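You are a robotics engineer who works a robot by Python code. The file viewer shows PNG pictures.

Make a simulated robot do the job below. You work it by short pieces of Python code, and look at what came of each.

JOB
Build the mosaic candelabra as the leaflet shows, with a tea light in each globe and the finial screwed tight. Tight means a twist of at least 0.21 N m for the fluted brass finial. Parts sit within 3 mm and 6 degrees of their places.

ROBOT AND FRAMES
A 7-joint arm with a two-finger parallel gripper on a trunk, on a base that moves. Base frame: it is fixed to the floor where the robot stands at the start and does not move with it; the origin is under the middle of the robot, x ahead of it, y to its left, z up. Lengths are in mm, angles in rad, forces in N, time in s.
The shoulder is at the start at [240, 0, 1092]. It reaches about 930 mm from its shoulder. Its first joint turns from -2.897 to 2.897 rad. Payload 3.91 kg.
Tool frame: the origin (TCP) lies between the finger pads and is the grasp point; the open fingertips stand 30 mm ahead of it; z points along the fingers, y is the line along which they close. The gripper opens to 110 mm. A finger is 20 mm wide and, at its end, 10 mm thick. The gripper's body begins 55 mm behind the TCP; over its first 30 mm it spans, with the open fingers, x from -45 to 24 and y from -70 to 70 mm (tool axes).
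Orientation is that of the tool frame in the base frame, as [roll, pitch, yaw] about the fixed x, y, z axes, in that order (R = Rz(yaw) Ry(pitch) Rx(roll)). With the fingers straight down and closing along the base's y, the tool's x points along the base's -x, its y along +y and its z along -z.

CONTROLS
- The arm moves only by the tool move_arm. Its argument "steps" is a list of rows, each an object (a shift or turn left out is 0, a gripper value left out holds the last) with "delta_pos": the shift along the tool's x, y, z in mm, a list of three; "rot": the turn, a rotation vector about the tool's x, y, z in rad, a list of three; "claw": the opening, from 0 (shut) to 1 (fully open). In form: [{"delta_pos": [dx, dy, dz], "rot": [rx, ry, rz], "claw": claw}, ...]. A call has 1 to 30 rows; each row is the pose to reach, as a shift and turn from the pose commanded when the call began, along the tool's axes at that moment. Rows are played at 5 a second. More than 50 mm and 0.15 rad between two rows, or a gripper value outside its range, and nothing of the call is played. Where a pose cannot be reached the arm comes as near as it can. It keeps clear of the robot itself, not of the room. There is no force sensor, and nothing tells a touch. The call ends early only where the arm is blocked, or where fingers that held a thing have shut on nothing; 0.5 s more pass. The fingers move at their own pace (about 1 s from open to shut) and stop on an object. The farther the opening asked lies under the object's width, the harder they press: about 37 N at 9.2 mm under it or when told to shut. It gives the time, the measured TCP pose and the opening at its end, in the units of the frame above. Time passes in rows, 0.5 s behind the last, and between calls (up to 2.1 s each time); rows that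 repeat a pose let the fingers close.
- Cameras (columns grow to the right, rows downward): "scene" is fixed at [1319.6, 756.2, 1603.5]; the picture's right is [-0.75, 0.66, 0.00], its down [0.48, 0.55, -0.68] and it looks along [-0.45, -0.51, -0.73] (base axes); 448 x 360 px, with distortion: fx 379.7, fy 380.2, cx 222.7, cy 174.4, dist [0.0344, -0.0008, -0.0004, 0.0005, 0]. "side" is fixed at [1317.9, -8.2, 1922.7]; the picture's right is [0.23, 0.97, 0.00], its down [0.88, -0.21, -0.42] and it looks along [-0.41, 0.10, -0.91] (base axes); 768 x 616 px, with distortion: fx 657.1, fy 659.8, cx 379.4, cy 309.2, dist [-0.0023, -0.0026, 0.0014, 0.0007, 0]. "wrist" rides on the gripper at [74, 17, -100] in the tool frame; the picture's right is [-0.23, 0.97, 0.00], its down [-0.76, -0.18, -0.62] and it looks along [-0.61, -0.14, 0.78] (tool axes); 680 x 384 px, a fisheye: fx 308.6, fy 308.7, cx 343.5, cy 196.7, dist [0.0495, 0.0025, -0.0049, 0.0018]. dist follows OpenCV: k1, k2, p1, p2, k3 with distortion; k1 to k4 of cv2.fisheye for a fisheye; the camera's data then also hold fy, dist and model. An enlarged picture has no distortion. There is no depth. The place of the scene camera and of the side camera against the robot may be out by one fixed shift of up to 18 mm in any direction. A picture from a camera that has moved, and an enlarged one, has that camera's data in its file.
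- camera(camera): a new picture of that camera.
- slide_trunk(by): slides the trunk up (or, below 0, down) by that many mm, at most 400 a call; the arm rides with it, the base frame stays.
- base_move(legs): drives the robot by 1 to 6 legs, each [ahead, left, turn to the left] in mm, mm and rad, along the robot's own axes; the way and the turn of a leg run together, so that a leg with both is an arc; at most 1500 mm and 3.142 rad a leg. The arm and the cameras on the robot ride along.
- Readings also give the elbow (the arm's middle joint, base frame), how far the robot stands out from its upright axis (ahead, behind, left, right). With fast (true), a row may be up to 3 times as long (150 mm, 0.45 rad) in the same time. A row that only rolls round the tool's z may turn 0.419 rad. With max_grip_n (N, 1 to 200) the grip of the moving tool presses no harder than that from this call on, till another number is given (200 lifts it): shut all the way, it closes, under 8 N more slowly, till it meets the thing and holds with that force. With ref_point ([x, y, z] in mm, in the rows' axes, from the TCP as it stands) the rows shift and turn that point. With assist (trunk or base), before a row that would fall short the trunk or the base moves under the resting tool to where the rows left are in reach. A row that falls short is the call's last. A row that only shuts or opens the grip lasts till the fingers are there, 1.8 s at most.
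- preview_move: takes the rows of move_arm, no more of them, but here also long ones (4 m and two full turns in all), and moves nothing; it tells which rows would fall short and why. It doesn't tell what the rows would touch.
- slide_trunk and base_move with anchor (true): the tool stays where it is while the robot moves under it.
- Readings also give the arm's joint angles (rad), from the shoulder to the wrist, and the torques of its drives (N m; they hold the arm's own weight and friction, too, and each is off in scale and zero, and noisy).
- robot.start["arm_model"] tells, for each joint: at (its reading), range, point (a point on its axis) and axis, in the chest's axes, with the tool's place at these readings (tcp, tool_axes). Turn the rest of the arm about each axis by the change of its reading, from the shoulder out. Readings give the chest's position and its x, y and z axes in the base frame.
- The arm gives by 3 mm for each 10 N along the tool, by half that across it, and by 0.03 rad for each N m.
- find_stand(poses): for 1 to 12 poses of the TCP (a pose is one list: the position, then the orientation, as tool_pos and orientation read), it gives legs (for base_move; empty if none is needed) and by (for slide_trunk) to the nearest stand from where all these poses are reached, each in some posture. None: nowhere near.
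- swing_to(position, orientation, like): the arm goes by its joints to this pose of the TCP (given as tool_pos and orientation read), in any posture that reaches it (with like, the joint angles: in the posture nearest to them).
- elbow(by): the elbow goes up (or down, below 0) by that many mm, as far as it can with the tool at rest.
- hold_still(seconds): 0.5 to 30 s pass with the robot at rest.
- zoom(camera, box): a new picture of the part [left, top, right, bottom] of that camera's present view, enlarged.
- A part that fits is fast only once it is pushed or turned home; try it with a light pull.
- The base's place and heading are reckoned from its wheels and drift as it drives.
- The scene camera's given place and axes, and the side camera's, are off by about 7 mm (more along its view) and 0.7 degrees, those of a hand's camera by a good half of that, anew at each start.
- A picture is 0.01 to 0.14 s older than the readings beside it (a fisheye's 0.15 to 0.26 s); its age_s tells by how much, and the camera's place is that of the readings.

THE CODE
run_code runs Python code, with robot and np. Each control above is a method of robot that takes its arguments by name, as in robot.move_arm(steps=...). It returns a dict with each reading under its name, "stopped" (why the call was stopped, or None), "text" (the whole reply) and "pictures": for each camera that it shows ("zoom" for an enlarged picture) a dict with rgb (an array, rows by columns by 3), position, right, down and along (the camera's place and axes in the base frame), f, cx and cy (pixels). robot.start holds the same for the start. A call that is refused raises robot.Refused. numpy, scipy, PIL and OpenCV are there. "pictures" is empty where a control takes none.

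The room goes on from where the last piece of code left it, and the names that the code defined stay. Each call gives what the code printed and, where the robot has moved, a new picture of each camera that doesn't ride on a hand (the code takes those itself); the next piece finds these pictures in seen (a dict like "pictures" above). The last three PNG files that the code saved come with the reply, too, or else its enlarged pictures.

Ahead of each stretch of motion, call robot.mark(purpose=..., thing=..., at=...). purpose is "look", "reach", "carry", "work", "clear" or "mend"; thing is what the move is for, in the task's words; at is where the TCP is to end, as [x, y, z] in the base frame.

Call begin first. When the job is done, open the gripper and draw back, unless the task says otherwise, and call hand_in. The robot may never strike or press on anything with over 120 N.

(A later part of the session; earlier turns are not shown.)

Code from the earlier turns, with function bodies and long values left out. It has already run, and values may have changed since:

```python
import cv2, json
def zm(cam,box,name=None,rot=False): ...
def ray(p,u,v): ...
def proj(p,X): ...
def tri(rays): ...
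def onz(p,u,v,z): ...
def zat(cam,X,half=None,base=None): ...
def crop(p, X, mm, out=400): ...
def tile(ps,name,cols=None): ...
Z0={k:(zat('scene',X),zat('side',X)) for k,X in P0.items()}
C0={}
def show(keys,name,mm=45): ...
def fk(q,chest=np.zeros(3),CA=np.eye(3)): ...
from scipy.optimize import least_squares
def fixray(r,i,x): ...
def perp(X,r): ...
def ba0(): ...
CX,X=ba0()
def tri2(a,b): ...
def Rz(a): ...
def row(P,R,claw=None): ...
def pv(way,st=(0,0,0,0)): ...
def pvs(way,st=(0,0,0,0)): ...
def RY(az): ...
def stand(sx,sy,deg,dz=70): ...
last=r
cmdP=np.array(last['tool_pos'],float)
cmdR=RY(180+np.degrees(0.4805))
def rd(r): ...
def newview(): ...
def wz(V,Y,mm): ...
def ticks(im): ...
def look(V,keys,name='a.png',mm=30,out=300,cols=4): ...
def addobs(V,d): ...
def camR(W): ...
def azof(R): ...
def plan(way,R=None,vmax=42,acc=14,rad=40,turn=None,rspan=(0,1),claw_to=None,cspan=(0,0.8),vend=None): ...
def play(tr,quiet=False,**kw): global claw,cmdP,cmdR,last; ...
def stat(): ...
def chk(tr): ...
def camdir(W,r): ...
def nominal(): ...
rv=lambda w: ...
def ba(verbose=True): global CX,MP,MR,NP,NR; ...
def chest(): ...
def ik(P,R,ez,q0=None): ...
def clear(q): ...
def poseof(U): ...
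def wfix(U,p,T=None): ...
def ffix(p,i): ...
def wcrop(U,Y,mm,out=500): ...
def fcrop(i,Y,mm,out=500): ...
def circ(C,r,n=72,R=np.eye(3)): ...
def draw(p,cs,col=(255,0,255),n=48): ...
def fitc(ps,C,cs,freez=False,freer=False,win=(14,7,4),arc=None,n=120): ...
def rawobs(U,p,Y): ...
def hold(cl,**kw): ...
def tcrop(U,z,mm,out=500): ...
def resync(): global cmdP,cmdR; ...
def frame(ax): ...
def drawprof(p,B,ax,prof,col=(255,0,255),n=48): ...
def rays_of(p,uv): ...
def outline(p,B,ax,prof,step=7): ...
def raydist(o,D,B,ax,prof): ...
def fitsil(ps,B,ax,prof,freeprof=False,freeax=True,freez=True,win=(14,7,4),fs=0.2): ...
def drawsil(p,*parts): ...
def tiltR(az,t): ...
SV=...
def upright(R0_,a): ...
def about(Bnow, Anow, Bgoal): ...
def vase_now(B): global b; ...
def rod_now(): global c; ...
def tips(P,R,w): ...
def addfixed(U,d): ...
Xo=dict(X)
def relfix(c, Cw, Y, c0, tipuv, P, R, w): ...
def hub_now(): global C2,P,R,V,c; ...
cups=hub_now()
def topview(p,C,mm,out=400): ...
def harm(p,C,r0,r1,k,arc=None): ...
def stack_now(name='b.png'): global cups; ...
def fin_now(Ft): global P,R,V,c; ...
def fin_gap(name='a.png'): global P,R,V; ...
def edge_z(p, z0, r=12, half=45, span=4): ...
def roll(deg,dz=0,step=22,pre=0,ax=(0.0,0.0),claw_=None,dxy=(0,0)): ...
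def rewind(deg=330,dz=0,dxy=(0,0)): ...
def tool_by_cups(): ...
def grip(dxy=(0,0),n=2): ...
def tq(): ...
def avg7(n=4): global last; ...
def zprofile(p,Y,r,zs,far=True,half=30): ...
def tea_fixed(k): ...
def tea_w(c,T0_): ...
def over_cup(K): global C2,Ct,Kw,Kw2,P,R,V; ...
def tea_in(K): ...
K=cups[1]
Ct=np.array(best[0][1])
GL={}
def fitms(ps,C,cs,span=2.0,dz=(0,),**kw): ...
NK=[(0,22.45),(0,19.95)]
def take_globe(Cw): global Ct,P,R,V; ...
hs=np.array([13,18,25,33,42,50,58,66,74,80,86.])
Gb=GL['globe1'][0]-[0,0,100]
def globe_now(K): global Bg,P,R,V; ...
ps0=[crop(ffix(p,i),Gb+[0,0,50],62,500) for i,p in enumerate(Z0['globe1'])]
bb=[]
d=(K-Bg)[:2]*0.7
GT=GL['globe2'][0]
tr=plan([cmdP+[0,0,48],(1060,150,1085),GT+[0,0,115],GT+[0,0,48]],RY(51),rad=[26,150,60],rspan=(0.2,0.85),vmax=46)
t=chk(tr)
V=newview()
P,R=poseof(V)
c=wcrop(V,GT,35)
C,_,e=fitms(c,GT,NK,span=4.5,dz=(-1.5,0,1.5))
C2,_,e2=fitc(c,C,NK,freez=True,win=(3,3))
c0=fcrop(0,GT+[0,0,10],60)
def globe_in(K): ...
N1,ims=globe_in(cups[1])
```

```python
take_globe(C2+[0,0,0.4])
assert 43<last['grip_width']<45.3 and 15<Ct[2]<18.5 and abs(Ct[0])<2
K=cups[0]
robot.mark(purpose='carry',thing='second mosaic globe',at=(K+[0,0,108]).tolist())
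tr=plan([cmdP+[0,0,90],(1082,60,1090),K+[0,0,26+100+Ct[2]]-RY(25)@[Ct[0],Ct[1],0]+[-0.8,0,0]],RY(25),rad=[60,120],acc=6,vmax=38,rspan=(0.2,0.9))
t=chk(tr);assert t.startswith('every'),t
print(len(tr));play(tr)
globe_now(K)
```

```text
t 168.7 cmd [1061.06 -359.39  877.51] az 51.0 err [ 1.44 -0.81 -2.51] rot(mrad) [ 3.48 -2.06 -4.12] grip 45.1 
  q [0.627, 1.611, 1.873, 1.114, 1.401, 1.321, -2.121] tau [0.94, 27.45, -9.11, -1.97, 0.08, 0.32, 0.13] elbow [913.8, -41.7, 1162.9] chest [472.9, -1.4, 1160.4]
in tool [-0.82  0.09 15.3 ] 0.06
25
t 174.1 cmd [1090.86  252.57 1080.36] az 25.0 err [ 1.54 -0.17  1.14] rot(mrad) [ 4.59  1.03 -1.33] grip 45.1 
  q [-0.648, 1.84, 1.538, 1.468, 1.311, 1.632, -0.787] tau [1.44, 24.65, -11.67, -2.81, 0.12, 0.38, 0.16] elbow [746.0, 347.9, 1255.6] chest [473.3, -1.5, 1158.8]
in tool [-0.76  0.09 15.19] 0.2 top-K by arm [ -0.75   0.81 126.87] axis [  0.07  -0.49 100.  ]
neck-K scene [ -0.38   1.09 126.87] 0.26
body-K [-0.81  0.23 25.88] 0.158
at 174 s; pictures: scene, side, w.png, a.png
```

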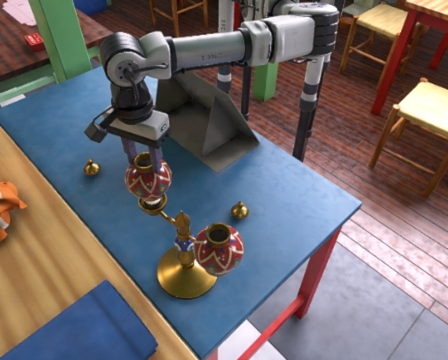

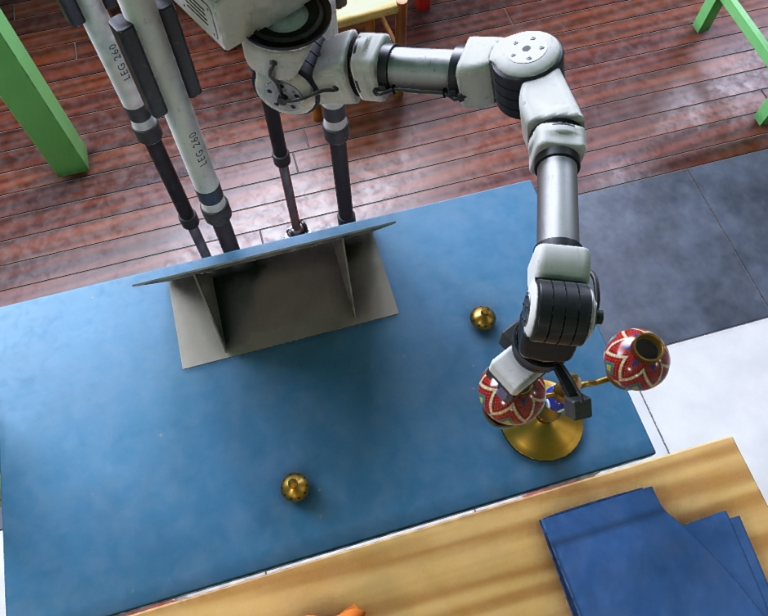

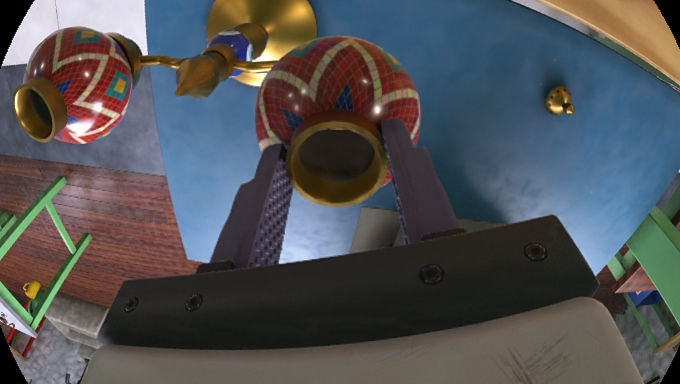

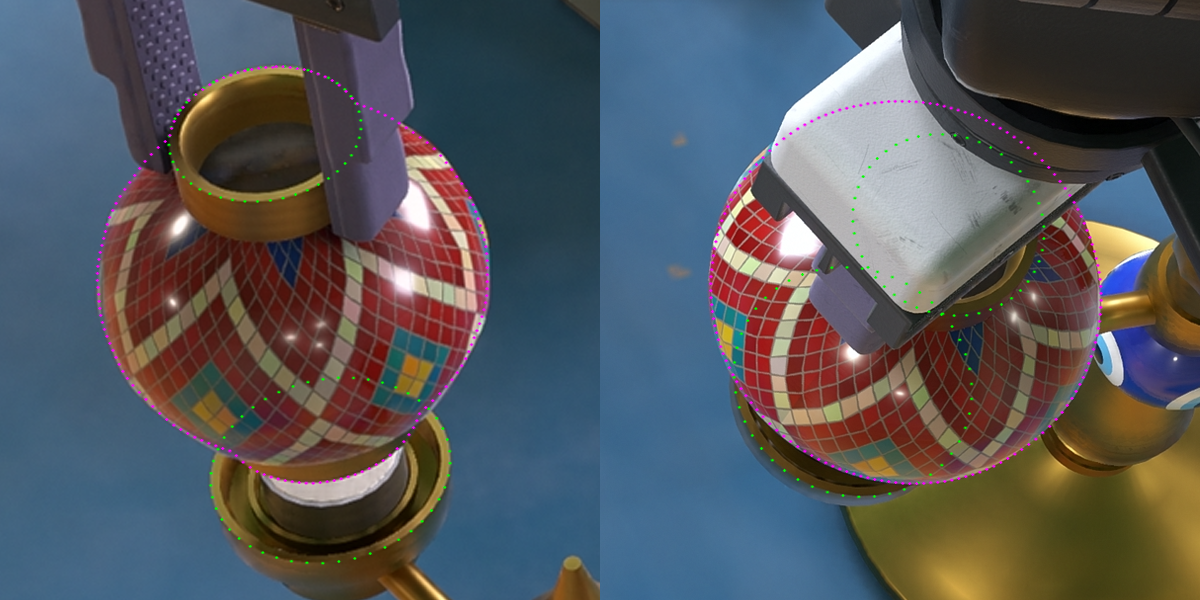

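```python
Kn,_,e=fitms(fcrop(0,K,45),K,[(0,31.5),(0,29.1)],span=1.4);print('cup moved',Kn-K,e)
play(plan([cmdP+[0.5,-0.2,-25]],acc=6,vend=4,vmax=10))
globe_now(K)
d=(Kn-Bg)[:2]*0.6;assert np.linalg.norm(d)<1.2;h=Bg[2]-K[2]+8.7;assert 8<h<11.5
play([(cmdP+[d[0],d[1],-h*u],cmdR,None) for u in (0.12,0.38,0.68,0.9,1)])
globe_now(K)
```

```text
cup moved [-0.02 -0.01  0.  ] 0.22
t 175.5 cmd [1091.36  252.37 1055.36] az 25.0 err [ 1.74  1.13 -0.26] rot(mrad) [ 4.59  1.03 -1.33] grip 45.1 
  q [-0.648, 1.808, 1.567, 1.487, 1.34, 1.595, -0.798] tau [2.39, 23.47, -10.88, -2.84, 0.32, 0.23, 0.28] elbow [743.4, 344.7, 1244.5] chest [473.3, -1.5, 1158.8]
in tool [-0.74  0.09 15.18] 0.22 top-K by arm [  0.25   0.79 100.86] axis [  0.02  -0.39 100.  ]
neck-K scene [  0.52   0.72 100.86] 0.27
body-K [0.4  0.34 0.3 ] 0.215
t 176.7 cmd [1091.11  252.16 1046.36] az 25.0 err [ 0.89 -0.36  0.94] rot(mrad) [ 4.59  1.03 -1.33] grip 45.1 
  q [-0.649, 1.799, 1.576, 1.496, 1.347, 1.585, -0.801] tau [1.31, 22.85, -10.63, -2.13, 0.27, 0.15, 0.15] elbow [744.0, 345.9, 1240.5] chest [473.2, -1.6, 1158.9]
in tool [-0.74  0.09 15.18] 0.22 top-K by arm [-0.49 -0.65 93.41] axis [  0.05  -0.52 100.  ]
neck-K scene [ 0.1   0.6  93.41] 0.27
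body-K [-0.19 -0.17 -7.45] 0.192
at 177 s; pictures: scene, side, w.png, a.png
```

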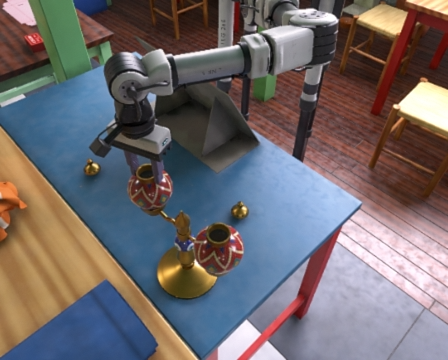

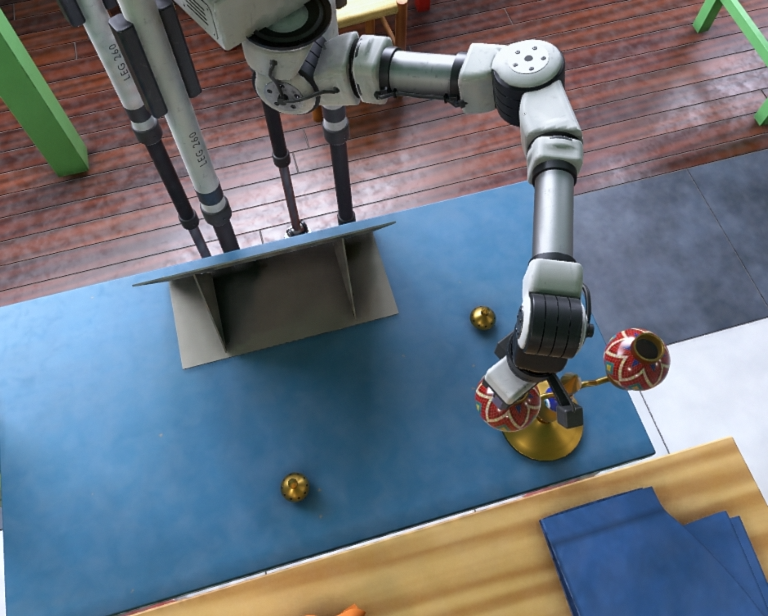

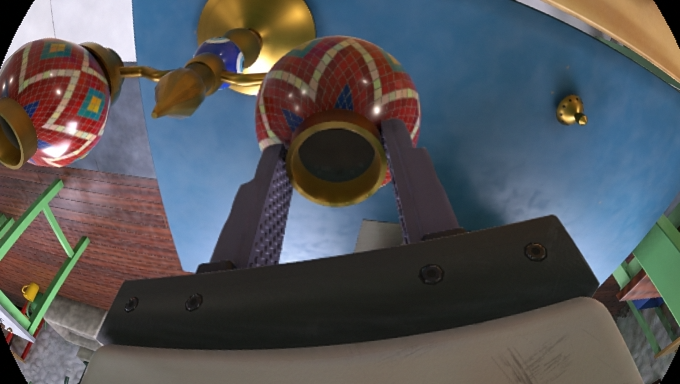

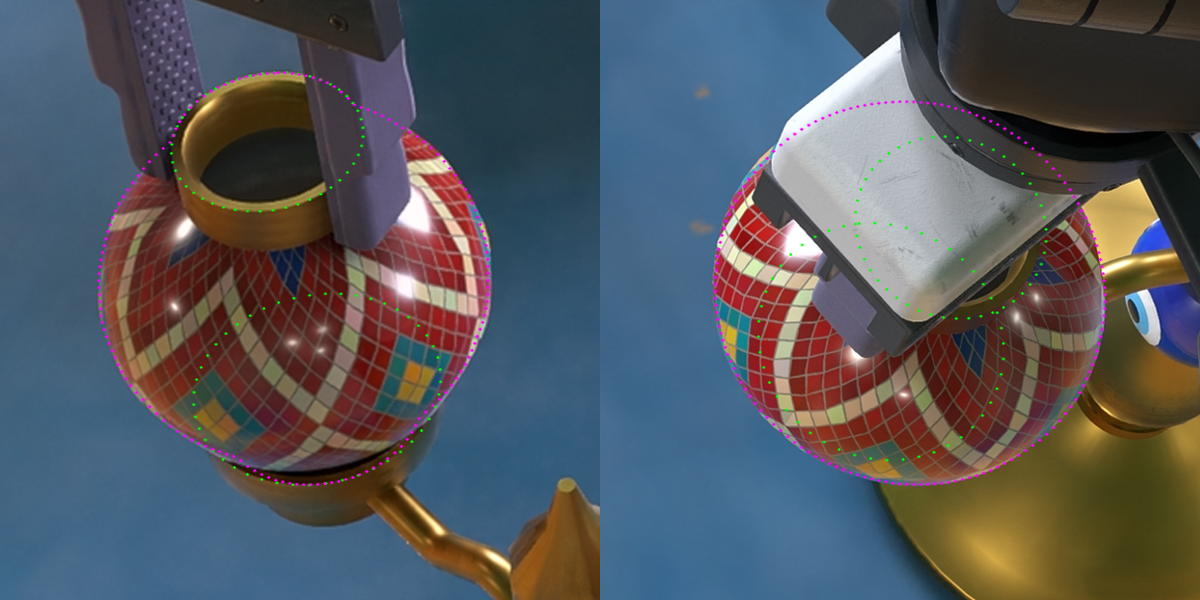

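```python
CAP=[(0,18),(1,19),(8,19),(8.2,25),(11,25),(17,22),(23,16),(30.5,5),(33,5),(35,8),(44,8),(51,2)]
cb=X['cap2']-[0,0,51];ps=[crop(ffix(p,i),cb+[0,0,25],38,500) for i,p in enumerate(Z0['cap2'])]
c1b=np.r_[Xo['cap1'][:2],759.5];B_,_,_,e=fitsil([SV['cap']],c1b,[0,0,1],CAP,freeax=False,freez=False,win=(20,10,5));print(B_-c1b,e)
tile([drawsil(ps[0],(cb,[0,0,1],CAP)),cv2.resize(drawsil(SV['cap'],(B_,[0,0,1],CAP))[::-1,::-1],(500,500))],'c.png')
HA={}
for k,uvs in {'cap1':[(102,193),(114,245),(157,284),(216,292),(266,269),(289,222)],'cap2':[(106,209),(126,264),(174,294),(233,289),(279,249),(294,192)]}.items():
    p=ffix(C0[k][1],1);E=np.array([onz(p,*uv,X[k][2]-34)-X[k] for uv in uvs]);a=np.arctan2(E[:,1],E[:,0]);HA[k]=np.degrees(np.angle(np.exp(10j*a).sum()))/10;print(k,HA[k],np.degrees(a)%36,np.hypot(E[:,0],E[:,1]))
robot.mark(purpose='clear',thing='second mosaic globe',at=(cmdP+[0,0,35]).tolist())
play([(cmdP-[0,0,0.6],cmdR,0.54)])
if last['grip_width']<52: hold(0.54)
CT=X['cap2'];azp=25+(HA['cap2']-3.75+18)%36-18
robot.mark(purpose='reach',thing='brass cap',at=(CT+[0,0,9]).tolist())
tr=plan([cmdP+[0,0,45],(1097,90,1075),CT+[0,0,115],CT+[0,0,42]],RY(azp),rad=[24,100,60],rspan=(0.2,0.85),claw_to=0.30,cspan=(0.25,0.8))
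t=chk(tr);assert t.startswith('every'),t
play(tr)
V=newview();P,R=poseof(V);print(P-cmdP);c=wcrop(V,CT-[0,0,18],35);c0=fcrop(0,CT,55)
tile([drawsil(dict(c,rgb=draw(c,[(CT,2),(CT-[0,0,7],8)],col=(0,255,0))),(cb,[0,0,1],CAP)),draw(c0,[(CT,2)]+tips(P,R,last['grip_width']))],'a.png')
N0,ims=globe_in(cups[0]);N1,ims1=globe_in(cups[1]);tile(ims,'b.png')
```

```text
[-1.54  0.34  0.  ] 0.066
cap1 -5.160308261590554 [32.88 32.11 31.28 30.57 29.29 28.9 ] [21.24 21.53 21.91 21.6  21.47 20.97]
cap2 10.026318401441838 [10.44 10.65 10.02 10.02  9.93  9.1 ] [21.14 21.24 21.27 21.42 21.36 21.21]
t 177.5 cmd [1091.11  252.16 1045.76] az 25.0 err [ 0.89 -0.46 -0.06] rot(mrad) [ 3.68  0.61 -1.33] grip 59.3 
  q [-0.651, 1.796, 1.58, 1.497, 1.351, 1.581, -0.803] tau [1.42, 23.61, -10.72, -2.24, -0.01, 0.32, 0.22] elbow [743.5, 349.5, 1242.6] chest [473.1, -1.6, 1158.8]
t 181.0 cmd [1101.12  -95.43  851.9 ] az 31.3 err [ 0.58 -0.87  0.8 ] rot(mrad) [-1.7  -2.2  -0.88] grip 33.3 
  q [-0.009, 1.587, 1.852, 1.534, 1.545, 1.288, -1.585] tau [1.43, 24.35, -11.26, -1.4, 0.07, 0.31, 0.06] elbow [894.2, 183.8, 1158.6] chest [473.1, -1.6, 1159.0]
[-0.17 -0.34 -0.02]
neck-K [-0.83 -0.09 92.09] 0.5
neck-K [-1.19  0.19 92.21] 0.46
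at 181 s; pictures: scene, side, w.png, a.png, b.png
```

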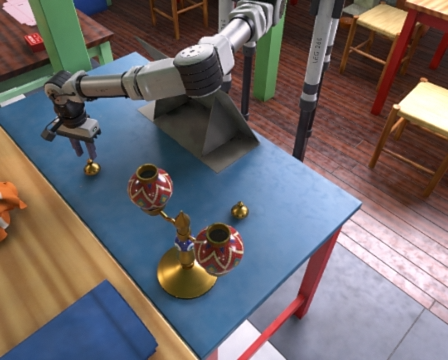

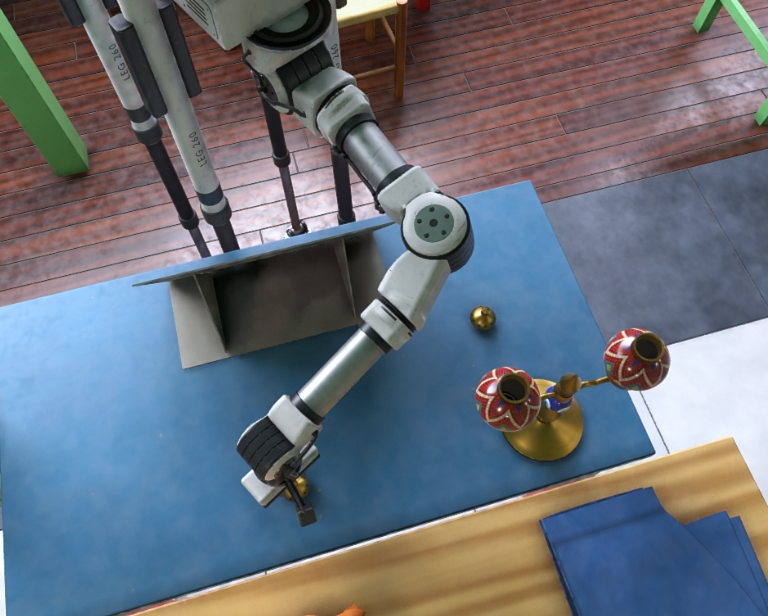

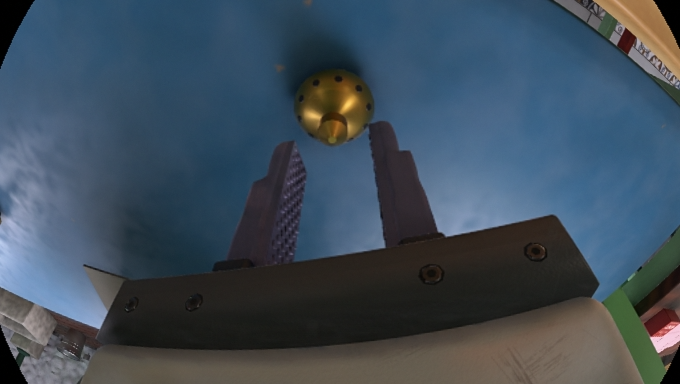

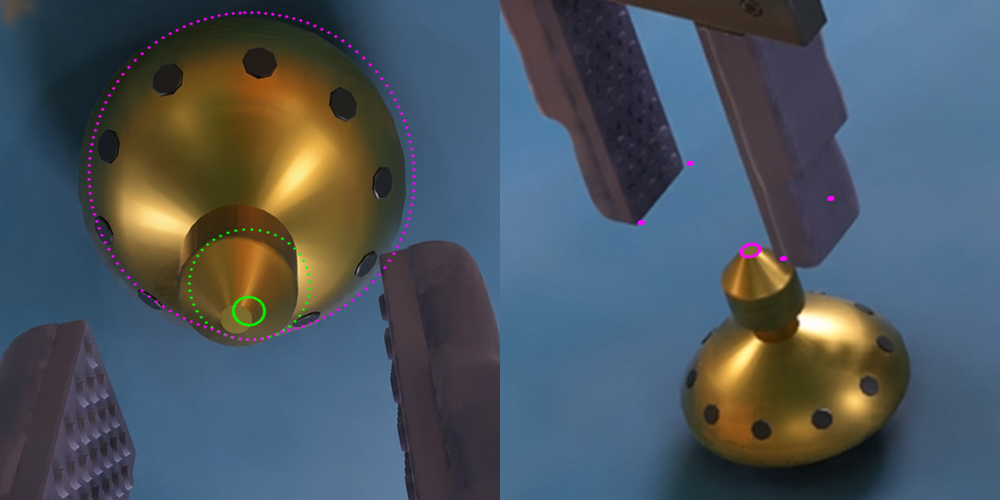

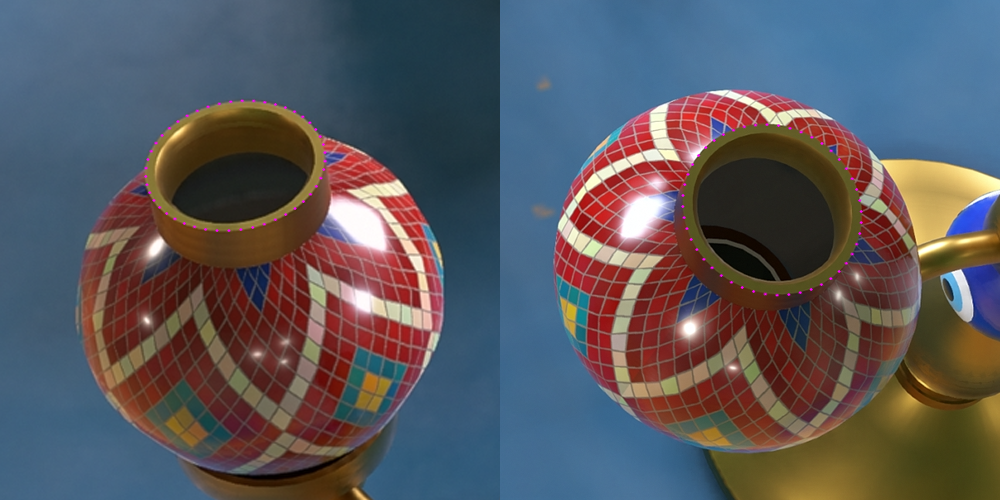

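```python
C,_,e=fitc(c,onz(c,236,319,CT[2]),[(0,2.03)],win=(4,3));print(C-CT,e)
dx=relfix(c,C,CT,c0,[(1,-1,(135,224)),(-1,-1,(183,166))],P,R,last['grip_width'])
def cap_in_hand(g):
    global V,P,R,c
    V=newview();P,R=poseof(V);Y=P+R@g;c=wcrop(V,Y-[0,0,18],38)
    B,_,_,e=fitsil([c],Y-[0,0,51],-R[:,2],CAP,freeax=False,win=(12,6,4,3));Y=B-R[:,2]*51
    Tp,_,e2=fitms(c,Y,[(0,2.03)],span=1.4);print('cap tip in tool',R.T@(Y-P),e,R.T@(Tp-P),e2)
    return R.T@(Y-P),drawsil(dict(c,rgb=draw(c,[(Tp,2.03)],col=(0,255,0),n=12)),(B,-R[:,2],CAP))
def take_cap(Cw):
    G=cmdP+(Cw+[0,0,9.5]-P)
    play(plan([G+[0,0,18],G],acc=8,vend=4,rad=8),quiet=True)
    play([(cmdP,cmdR,0.0)]*4)
    return cap_in_hand([0,0,9.5])
Ct,im=take_cap(CT-dx);tile([im],'a.png')
```

```text
[-1.62  1.2   0.  ] 0.02
pose shift [22.12  1.35 27.43] cost 794.1
t 184.3 cmd [1079.17  -96.44  791.99] az 31.3 err [0.53 0.54 0.21] rot(mrad) [2.73 0.5  4.13] grip 0.0 
  q [-0.01, 1.511, 1.934, 1.56, 1.63, 1.211, -1.641] tau [1.57, 23.61, -10.5, -0.76, 0.24, 0.33, 0.25] elbow [895.4, 185.3, 1126.4] chest [473.6, -0.7, 1158.7]
cap tip in tool [ 0.84 -0.55  9.52] 0.037 [ 2.31 -0.57  9.52] 0.92
at 184 s; pictures: scene, side, w.png, a.png
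```

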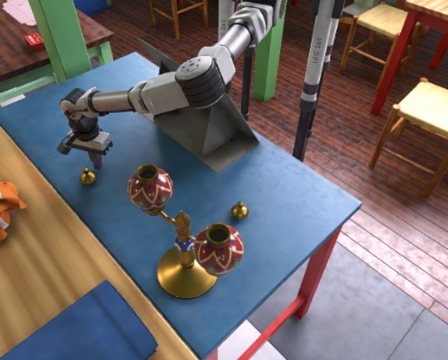

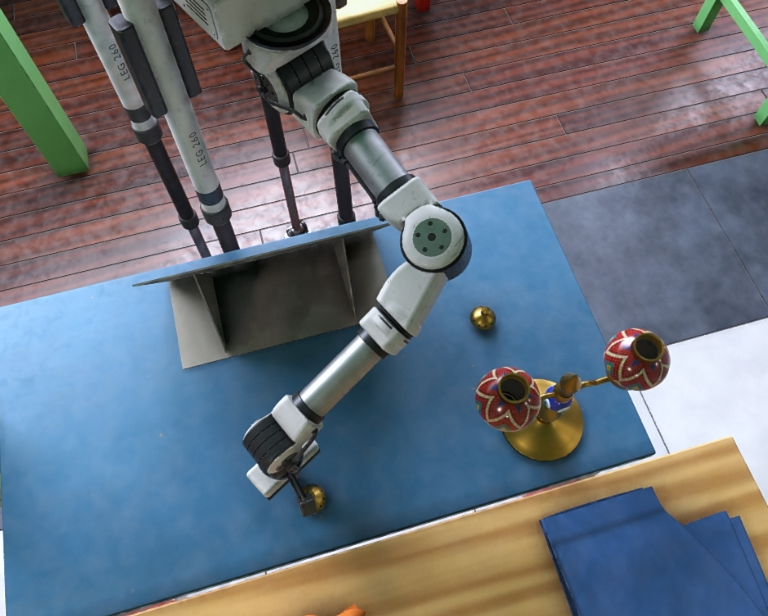

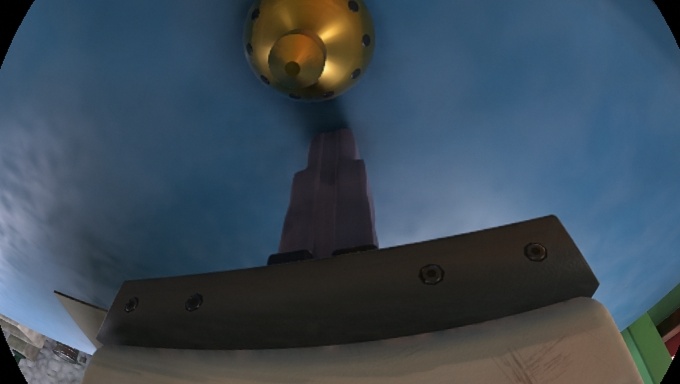

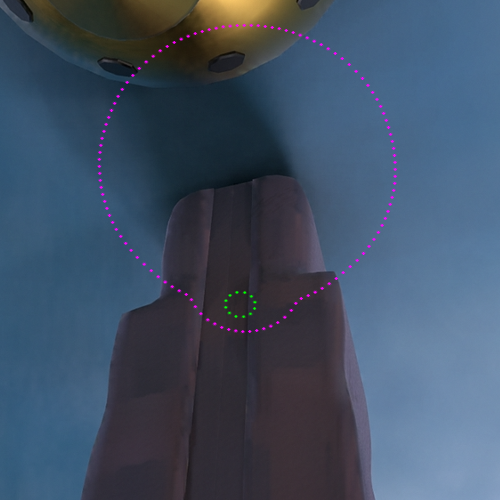

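View /workdir/runs/start0/c.png

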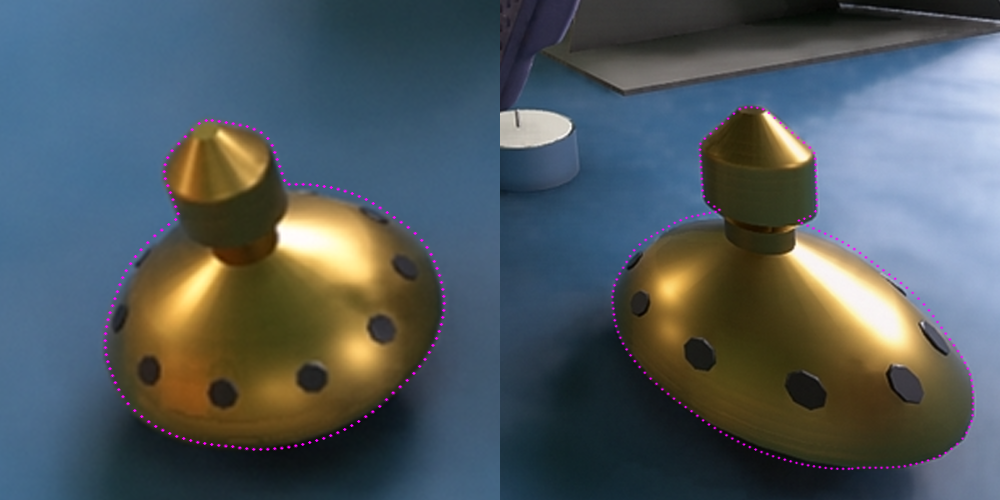

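```python
W=wfix(V,V['W']);Y=onz(W,292,68,CT[2]);print(Y)
c=wcrop(V,Y-[0,0,15],35);ps=[fcrop(i,Y-[0,0,22],40) for i in (0,1)]
Cw,_,e=fitms(c,Y,[(0,2.03)],span=1.4);print('wrist',Cw,e)
B_,A_,_,e=fitsil(ps,Y-[0,0,51]+[1,-1,0],[0,0,1],CAP,freeax=False,freez=False);print('fixed',B_+[0,0,51],e)
tile([drawsil(c,(Cw-[0,0,51],[0,0,1],CAP))]+[drawsil(p,(B_,A_,CAP)) for p in ps],'a.png')
```

```text
[1126.36  -69.78  809.9 ]
wrist [1126.2   -69.96  809.9 ] 0.24
fixed [1126.91  -71.4   809.9 ] 0.129
at 184 s; pictures: a.png
```

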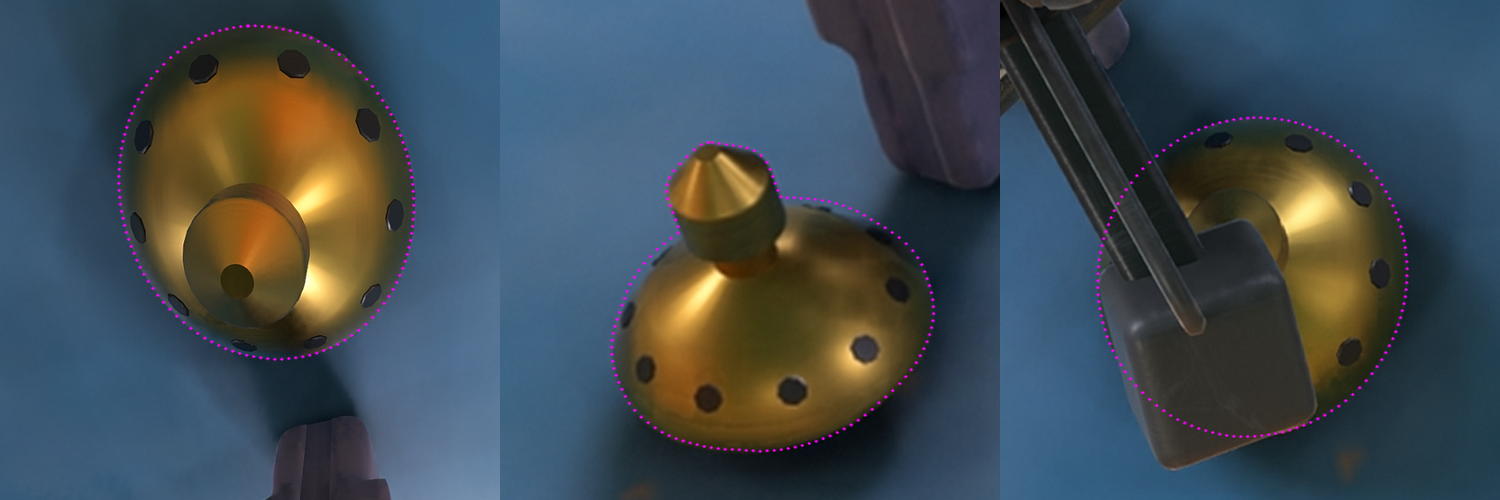

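```python
E=np.array([onz(c,*uv,Cw[2]-34)-Cw for uv in [(204,68),(294,63),(368,124),(395,215),(144,137),(138,229)]]);a=np.arctan2(E[:,1],E[:,0]);HA['cap2']=np.degrees(np.angle(np.exp(10j*a).sum()))/10;print(HA)
CT=B_+[0,0,51]
robot.mark(purpose='mend',thing='brass cap',at=(CT+[0,0,9.5]).tolist())
G=cmdP+(Cw+[0,0,30]-P);assert np.linalg.norm(G-CT-[0,0,30])<4
play(plan([np.r_[cmdP[:2],G[2]+4],G],rad=35,acc=9,claw_to=0.30,cspan=(0,0.35)))
def over_cap(CT):
    global V,P,R,c
    V=newview();P,R=poseof(V);c=wcrop(V,CT-[0,0,18],35)
    Cw,_,e=fitms(c,CT,[(0,2.03),(-7,8)],span=4);Cw,_,e=fitc(c,Cw,[(0,2.03)],win=(4,3));print('tip',Cw-CT,e,'in tool',R.T@(Cw-P),'pose-cmd',P-cmdP)
    c0=fcrop(0,CT,55);tile([drawsil(dict(c,rgb=draw(c,[(Cw,2)],col=(0,255,0),n=12)),(Cw-[0,0,51],[0,0,1],CAP)),draw(c0,[(CT,2)]+tips(P+CT-Cw,R,last['grip_width']))],'a.png');return Cw
Cw=over_cap(CT)
```

```text
{'cap1': np.float64(-5.160308261590554), 'cap2': np.float64(2.482570997338628)}
t 186.0 cmd [1126.2   -70.52  840.95] az 31.3 err [ 0.6   0.62 -0.45] rot(mrad) [1.69 2.2  4.12] grip 32.8 
  q [-0.017, 1.566, 1.864, 1.438, 1.534, 1.281, -1.485] tau [1.57, 24.7, -10.69, -1.38, 0.05, 0.34, 0.14] elbow [895.6, 187.5, 1149.4] chest [473.5, -0.7, 1158.8]
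tip [1.43 1.78 0.  ] 0.01 in tool [ 1.44  0.94 30.41] pose-cmd [ 0.48  0.93 -0.63]
at 186 s; pictures: scene, side, w.png, a.png
```

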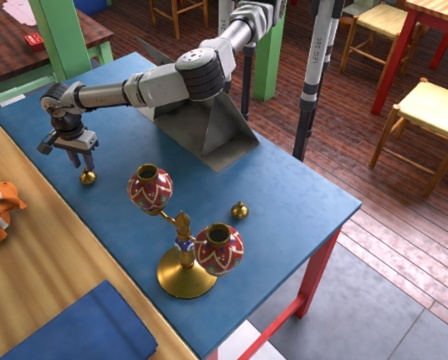

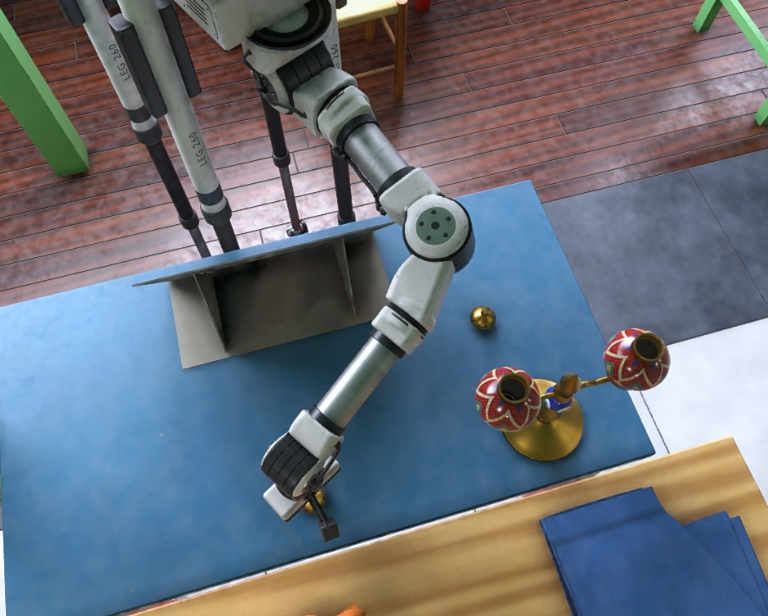

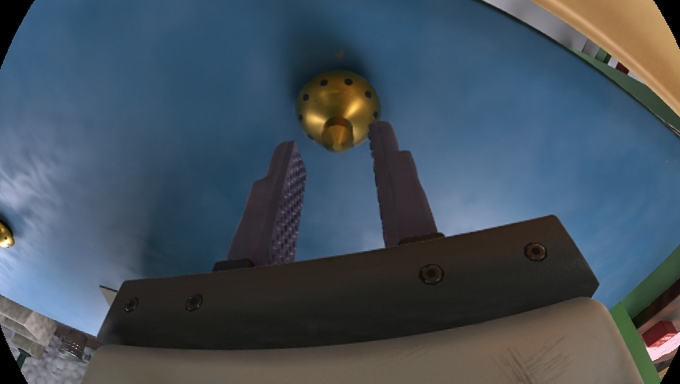

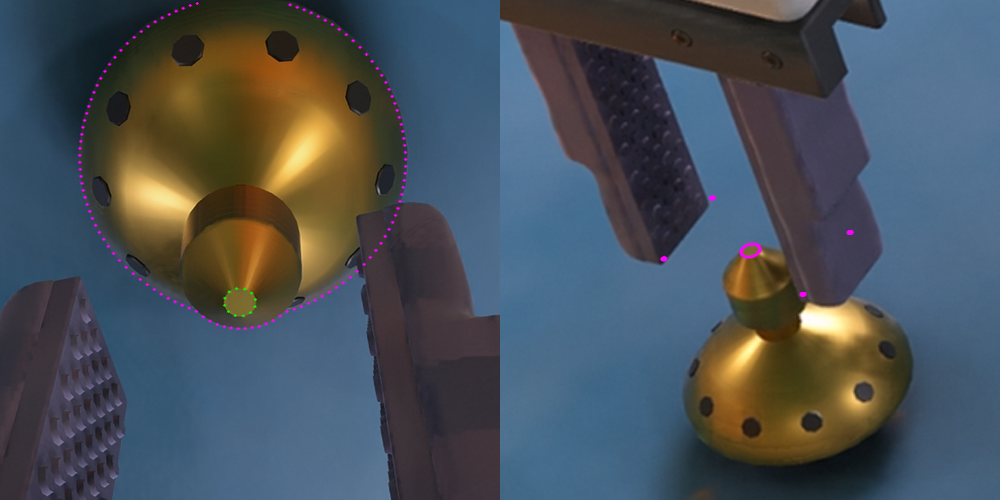

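```python
def take_cap(Cw):
    d=Cw+[0,0,9.5]-P;assert np.linalg.norm(d[:2])<5 and -36<d[2]<-15,d
    G=cmdP+d
    play(plan([G+[0,0,10],G],acc=8,vend=4,rad=8),quiet=True)
    play([(cmdP,cmdR,0.0)]*3)
    assert 12<last['grip_width']<16.6
    return cap_in_hand([0,0,9.5])
robot.mark(purpose='reach',thing='brass cap',at=(CT+[0,0,9.5]).tolist())
Ct,im=take_cap(Cw+[0,0,0.6]);tile([im],'b.png');assert np.linalg.norm(Ct-[0,0,9.5])<3
azq=azof(cmdR)+3.75-HA['cap2']
robot.mark(purpose='carry',thing='brass cap',at=(N0+[0,0,53]).tolist())
tr=plan([cmdP+[0,0,130],(1100,140,1118),N0+[0,0,51+Ct[2]+16]-RY(azq)@[Ct[0],Ct[1],0]+[-0.5,0,0]],RY(azq),rad=[80,70],acc=7,vmax=36,rspan=(0.2,0.9))
t=chk(tr);assert t.startswith('every'),t
for P_,_,_ in tr:
    if np.linalg.norm((P_-N0)[:2])<80: assert P_[2]-61>N0[2]+8,P_
play(tr)
def over_neck(N):
    global Ct,Nw,Nw2,Bs
    Ct,im=cap_in_hand(Ct);B=P+R@(Ct+[0,0,51])
    c2=wcrop(V,N,38);Nw,_,e=fitms(c2,N,NK,span=3,arc=(azof(R)-15,100));print('wrist: neck-bottom',Nw-B,e)
    ps=[fcrop(i,N+[0,0,20],45) for i in (0,1)]
    Bs,_,_,e=fitsil(ps[:1],B+N-Nw,[0,0,1],CAP,freeax=False,freez=False,win=(10,6,4,3));print('scene: neck-bottom',N-Bs,e)
    tile([draw(c2,[(Nw,22.45),(Nw,19.95)])]+[drawsil(dict(p,rgb=draw(p,[(N,22.45)],col=(0,255,0))),(Bs,[0,0,1],CAP)) for p in ps],'a.png');return Nw-B
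d=over_neck(N0)
```

```text
t 188.9 cmd [1127.85  -70.55  820.63] az 31.3 err [ 0.45 -1.05 -0.73] rot(mrad) [2.73 0.5  4.13] grip 14.2 
  q [-0.002, 1.536, 1.885, 1.408, 1.557, 1.257, -1.48] tau [2.27, 25.32, -10.13, -1.49, 0.15, 0.18, 0.13] elbow [894.6, 181.5, 1134.6] chest [473.5, -0.7, 1158.8]
cap tip in tool [-1.63 -0.48  8.51] 0.051 [-1.78  0.06  8.51] 0.01
t 193.1 cmd [1091.26  252.52 1106.66] az 32.5 err [-0.36 -0.72 -0.76] rot(mrad) [ 4.72  3.   -3.  ] grip 14.2 
  q [-0.637, 1.883, 1.527, 1.435, 1.271, 1.656, -0.902] tau [1.71, 23.15, -9.7, -2.87, 0.23, 0.25, 0.2] elbow [743.0, 337.8, 1272.6] chest [473.5, -0.7, 1158.8]
cap tip in tool [-1.5  -0.45  8.34] 0.044 [-1.65  0.09  8.34] 0.04
wrist: neck-bottom [ -0.13   2.58 -15.92] 0.26
scene: neck-bottom [  0.11   0.9  -15.92] 0.102
at 193 s; pictures: scene, side, b.png, w.png, a.png
```

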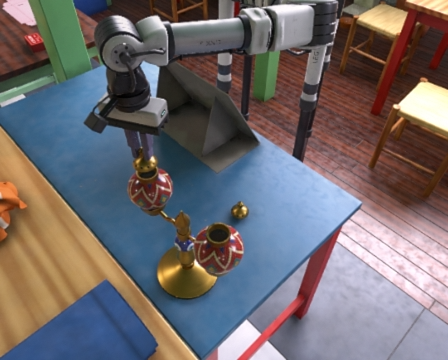

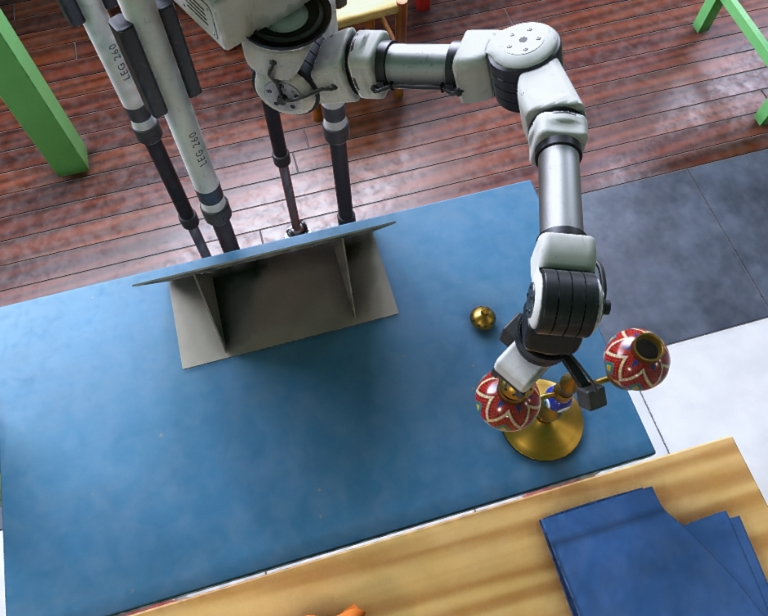

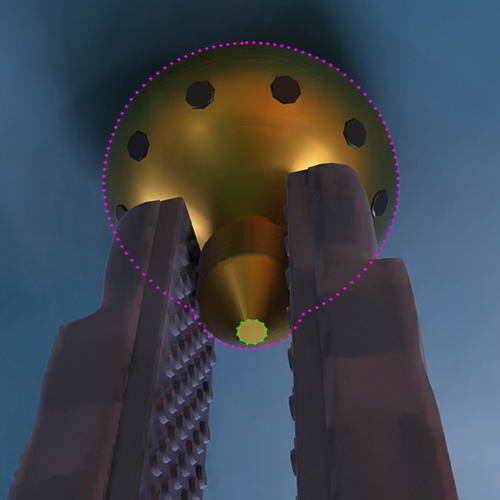

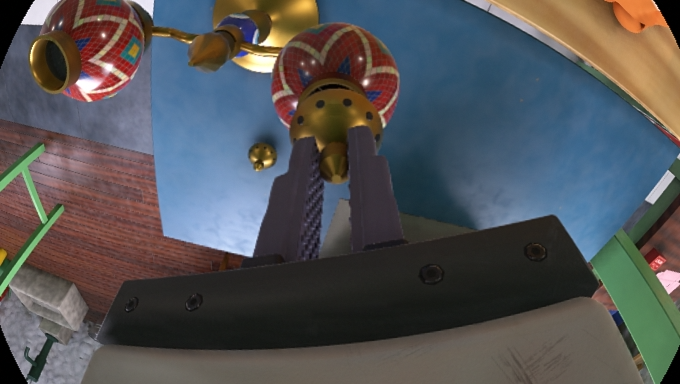

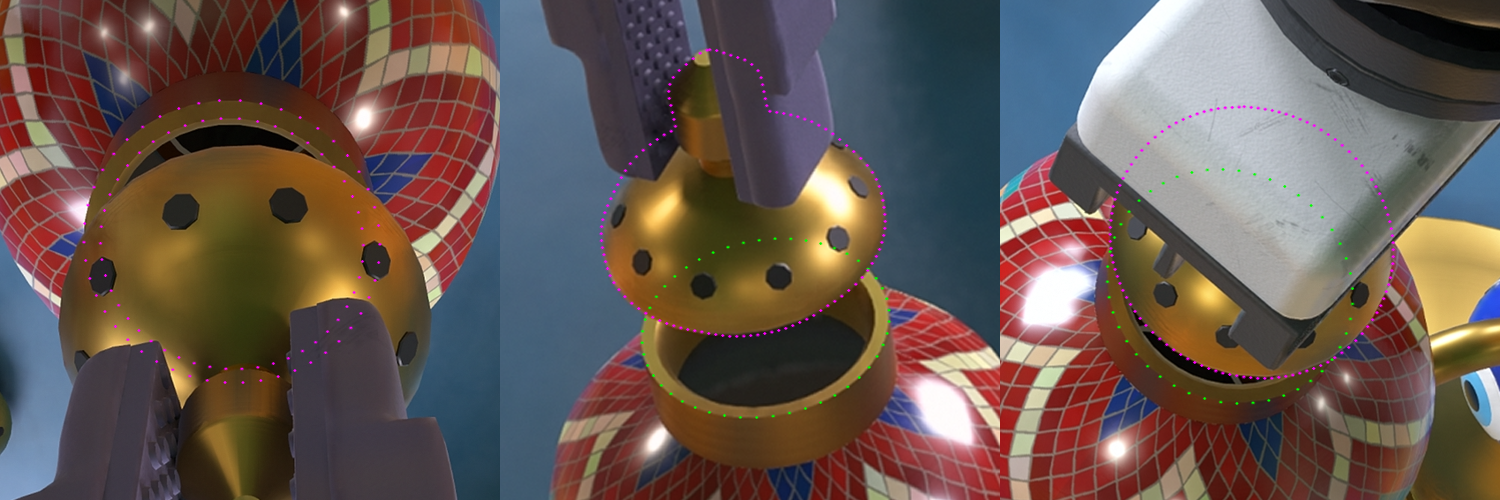

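```python
cb=X['cap2']-[0,0,51];ps=[crop(ffix(p,i),cb+[0,0,25],38,500) for i,p in enumerate(Z0['cap2'])]
CAP=np.array([(0,18),(1,18.5),(8,18.5),(8.2,24.6),(11,24.6),(17,21.2),(23,14.7),(30,5),(33,5),(35,7.9),(44,7.9),(51,2)])
B_,_,_,e=fitsil(ps,cb,[0,0,1],CAP,freeax=False,win=(6,4));print(B_-cb,e);tile([drawsil(p,(B_,[0,0,1],CAP)) for p in ps],'b.png')
play(plan([cmdP+[-0.2,1.6,-6],cmdP+[-0.2,1.6,-15]],acc=6,vend=4,rad=4))
d=over_neck(N0)
```

```text
[ 0.13 -0.54 -0.87] 0.182
t 194.2 cmd [1091.06  254.12 1091.66] az 32.5 err [ 1.54 -1.42 -0.96] rot(mrad) [ 3.03  1.93 -3.  ] grip 14.2 
  q [-0.641, 1.864, 1.545, 1.447, 1.286, 1.635, -0.904] tau [1.9, 23.67, -9.84, -3.35, 0.22, 0.39, 0.22] elbow [744.6, 338.5, 1262.2] chest [473.5, -0.7, 1158.8]
cap tip in tool [-0.5  -0.16  6.47] 0.051 [-0.39  0.44  6.47] 0.25
wrist: neck-bottom [ 1.29 -3.35 -1.85] 0.6
scene: neck-bottom [-0.35 -2.22 -1.85] 0.115
at 194 s; pictures: scene, side, b.png, w.png, a.png
```

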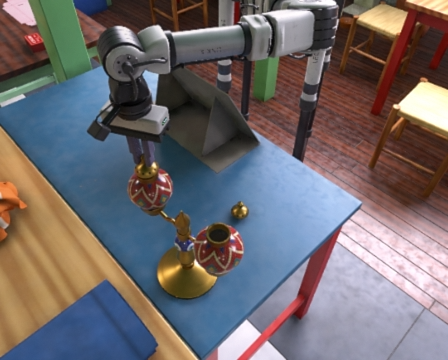

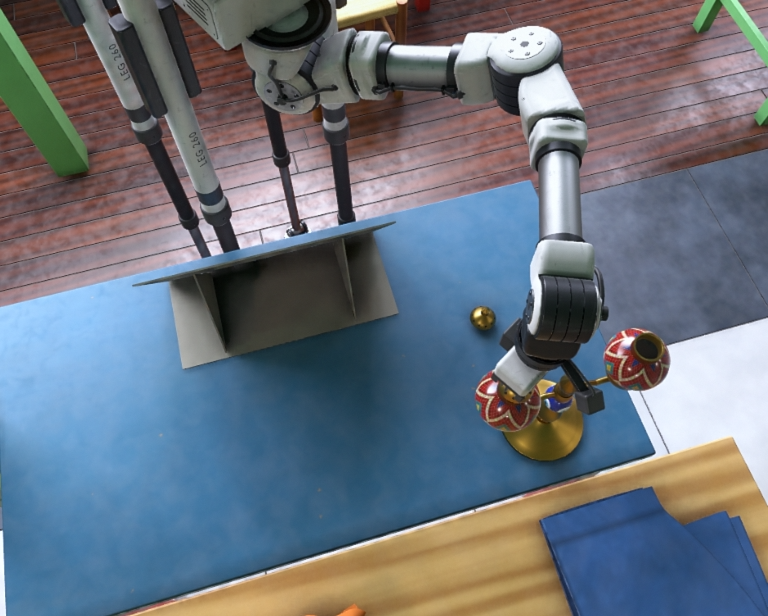

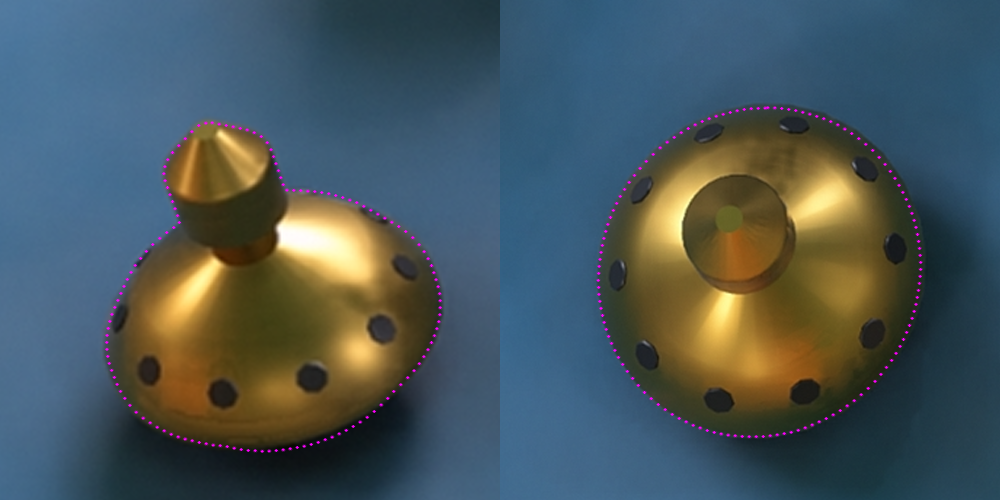

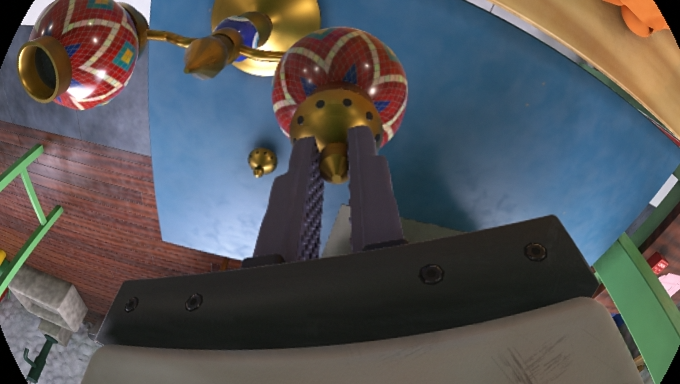

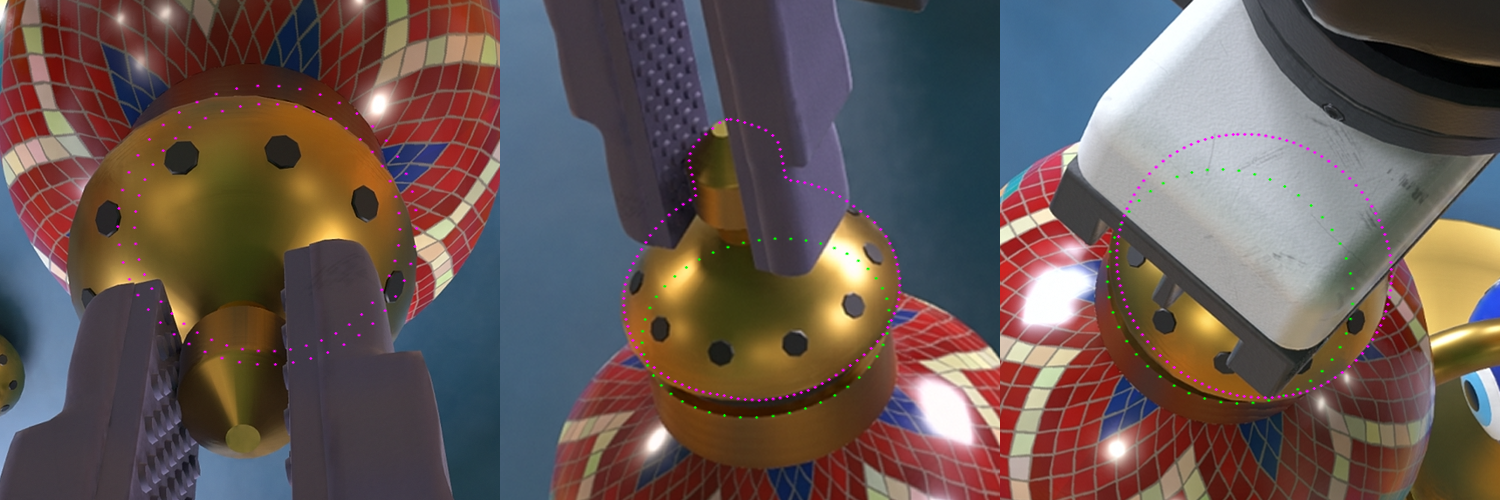

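```python
def ringfit(ps,uvs,C,r=None):
    def res(v): return np.array([np.linalg.norm((onz(p,*uv,v[2])-v[:3])[:2])-(r or v[3]) for p,l in zip(ps,uvs) for uv in l]+[(v[3]-21)*1e-4])
    s=least_squares(res,np.r_[C,21.]);return s.x,np.abs(s.fun).max()
v,e=ringfit(ps,[[(150,371),(222,393),(312,376),(382,328),(406,267)],[(118,275),(147,355),(219,400),(305,391),(372,333),(394,248),(365,169),(294,125),(208,133)]],cb+[0,0,17]);print(v[:3]-cb,v[3],e);HH,HRr=v[2]-cb[2],v[3]
pn=[fcrop(i,N0+[0,0,20],45) for i in (0,1)]
v,e=ringfit(pn,[[(160,328),(220,352),(295,344),(354,305),(373,254),(138,283)],[(164,322),(355,322),(135,257)]],N0+[0,0,18],HRr);print('cap bottom - neck',v[:3]-[0,0,HH]-N0,e)
tile([draw(p,[(v[:3],HRr)]) for p in pn],'a.png')
```

```text
[ 0.08 -0.17 15.9 ] 21.172803203583815 0.26582394832526646
cap bottom - neck [0.19 1.13 0.72] 0.2490740441160746
at 194 s; pictures: a.png
```

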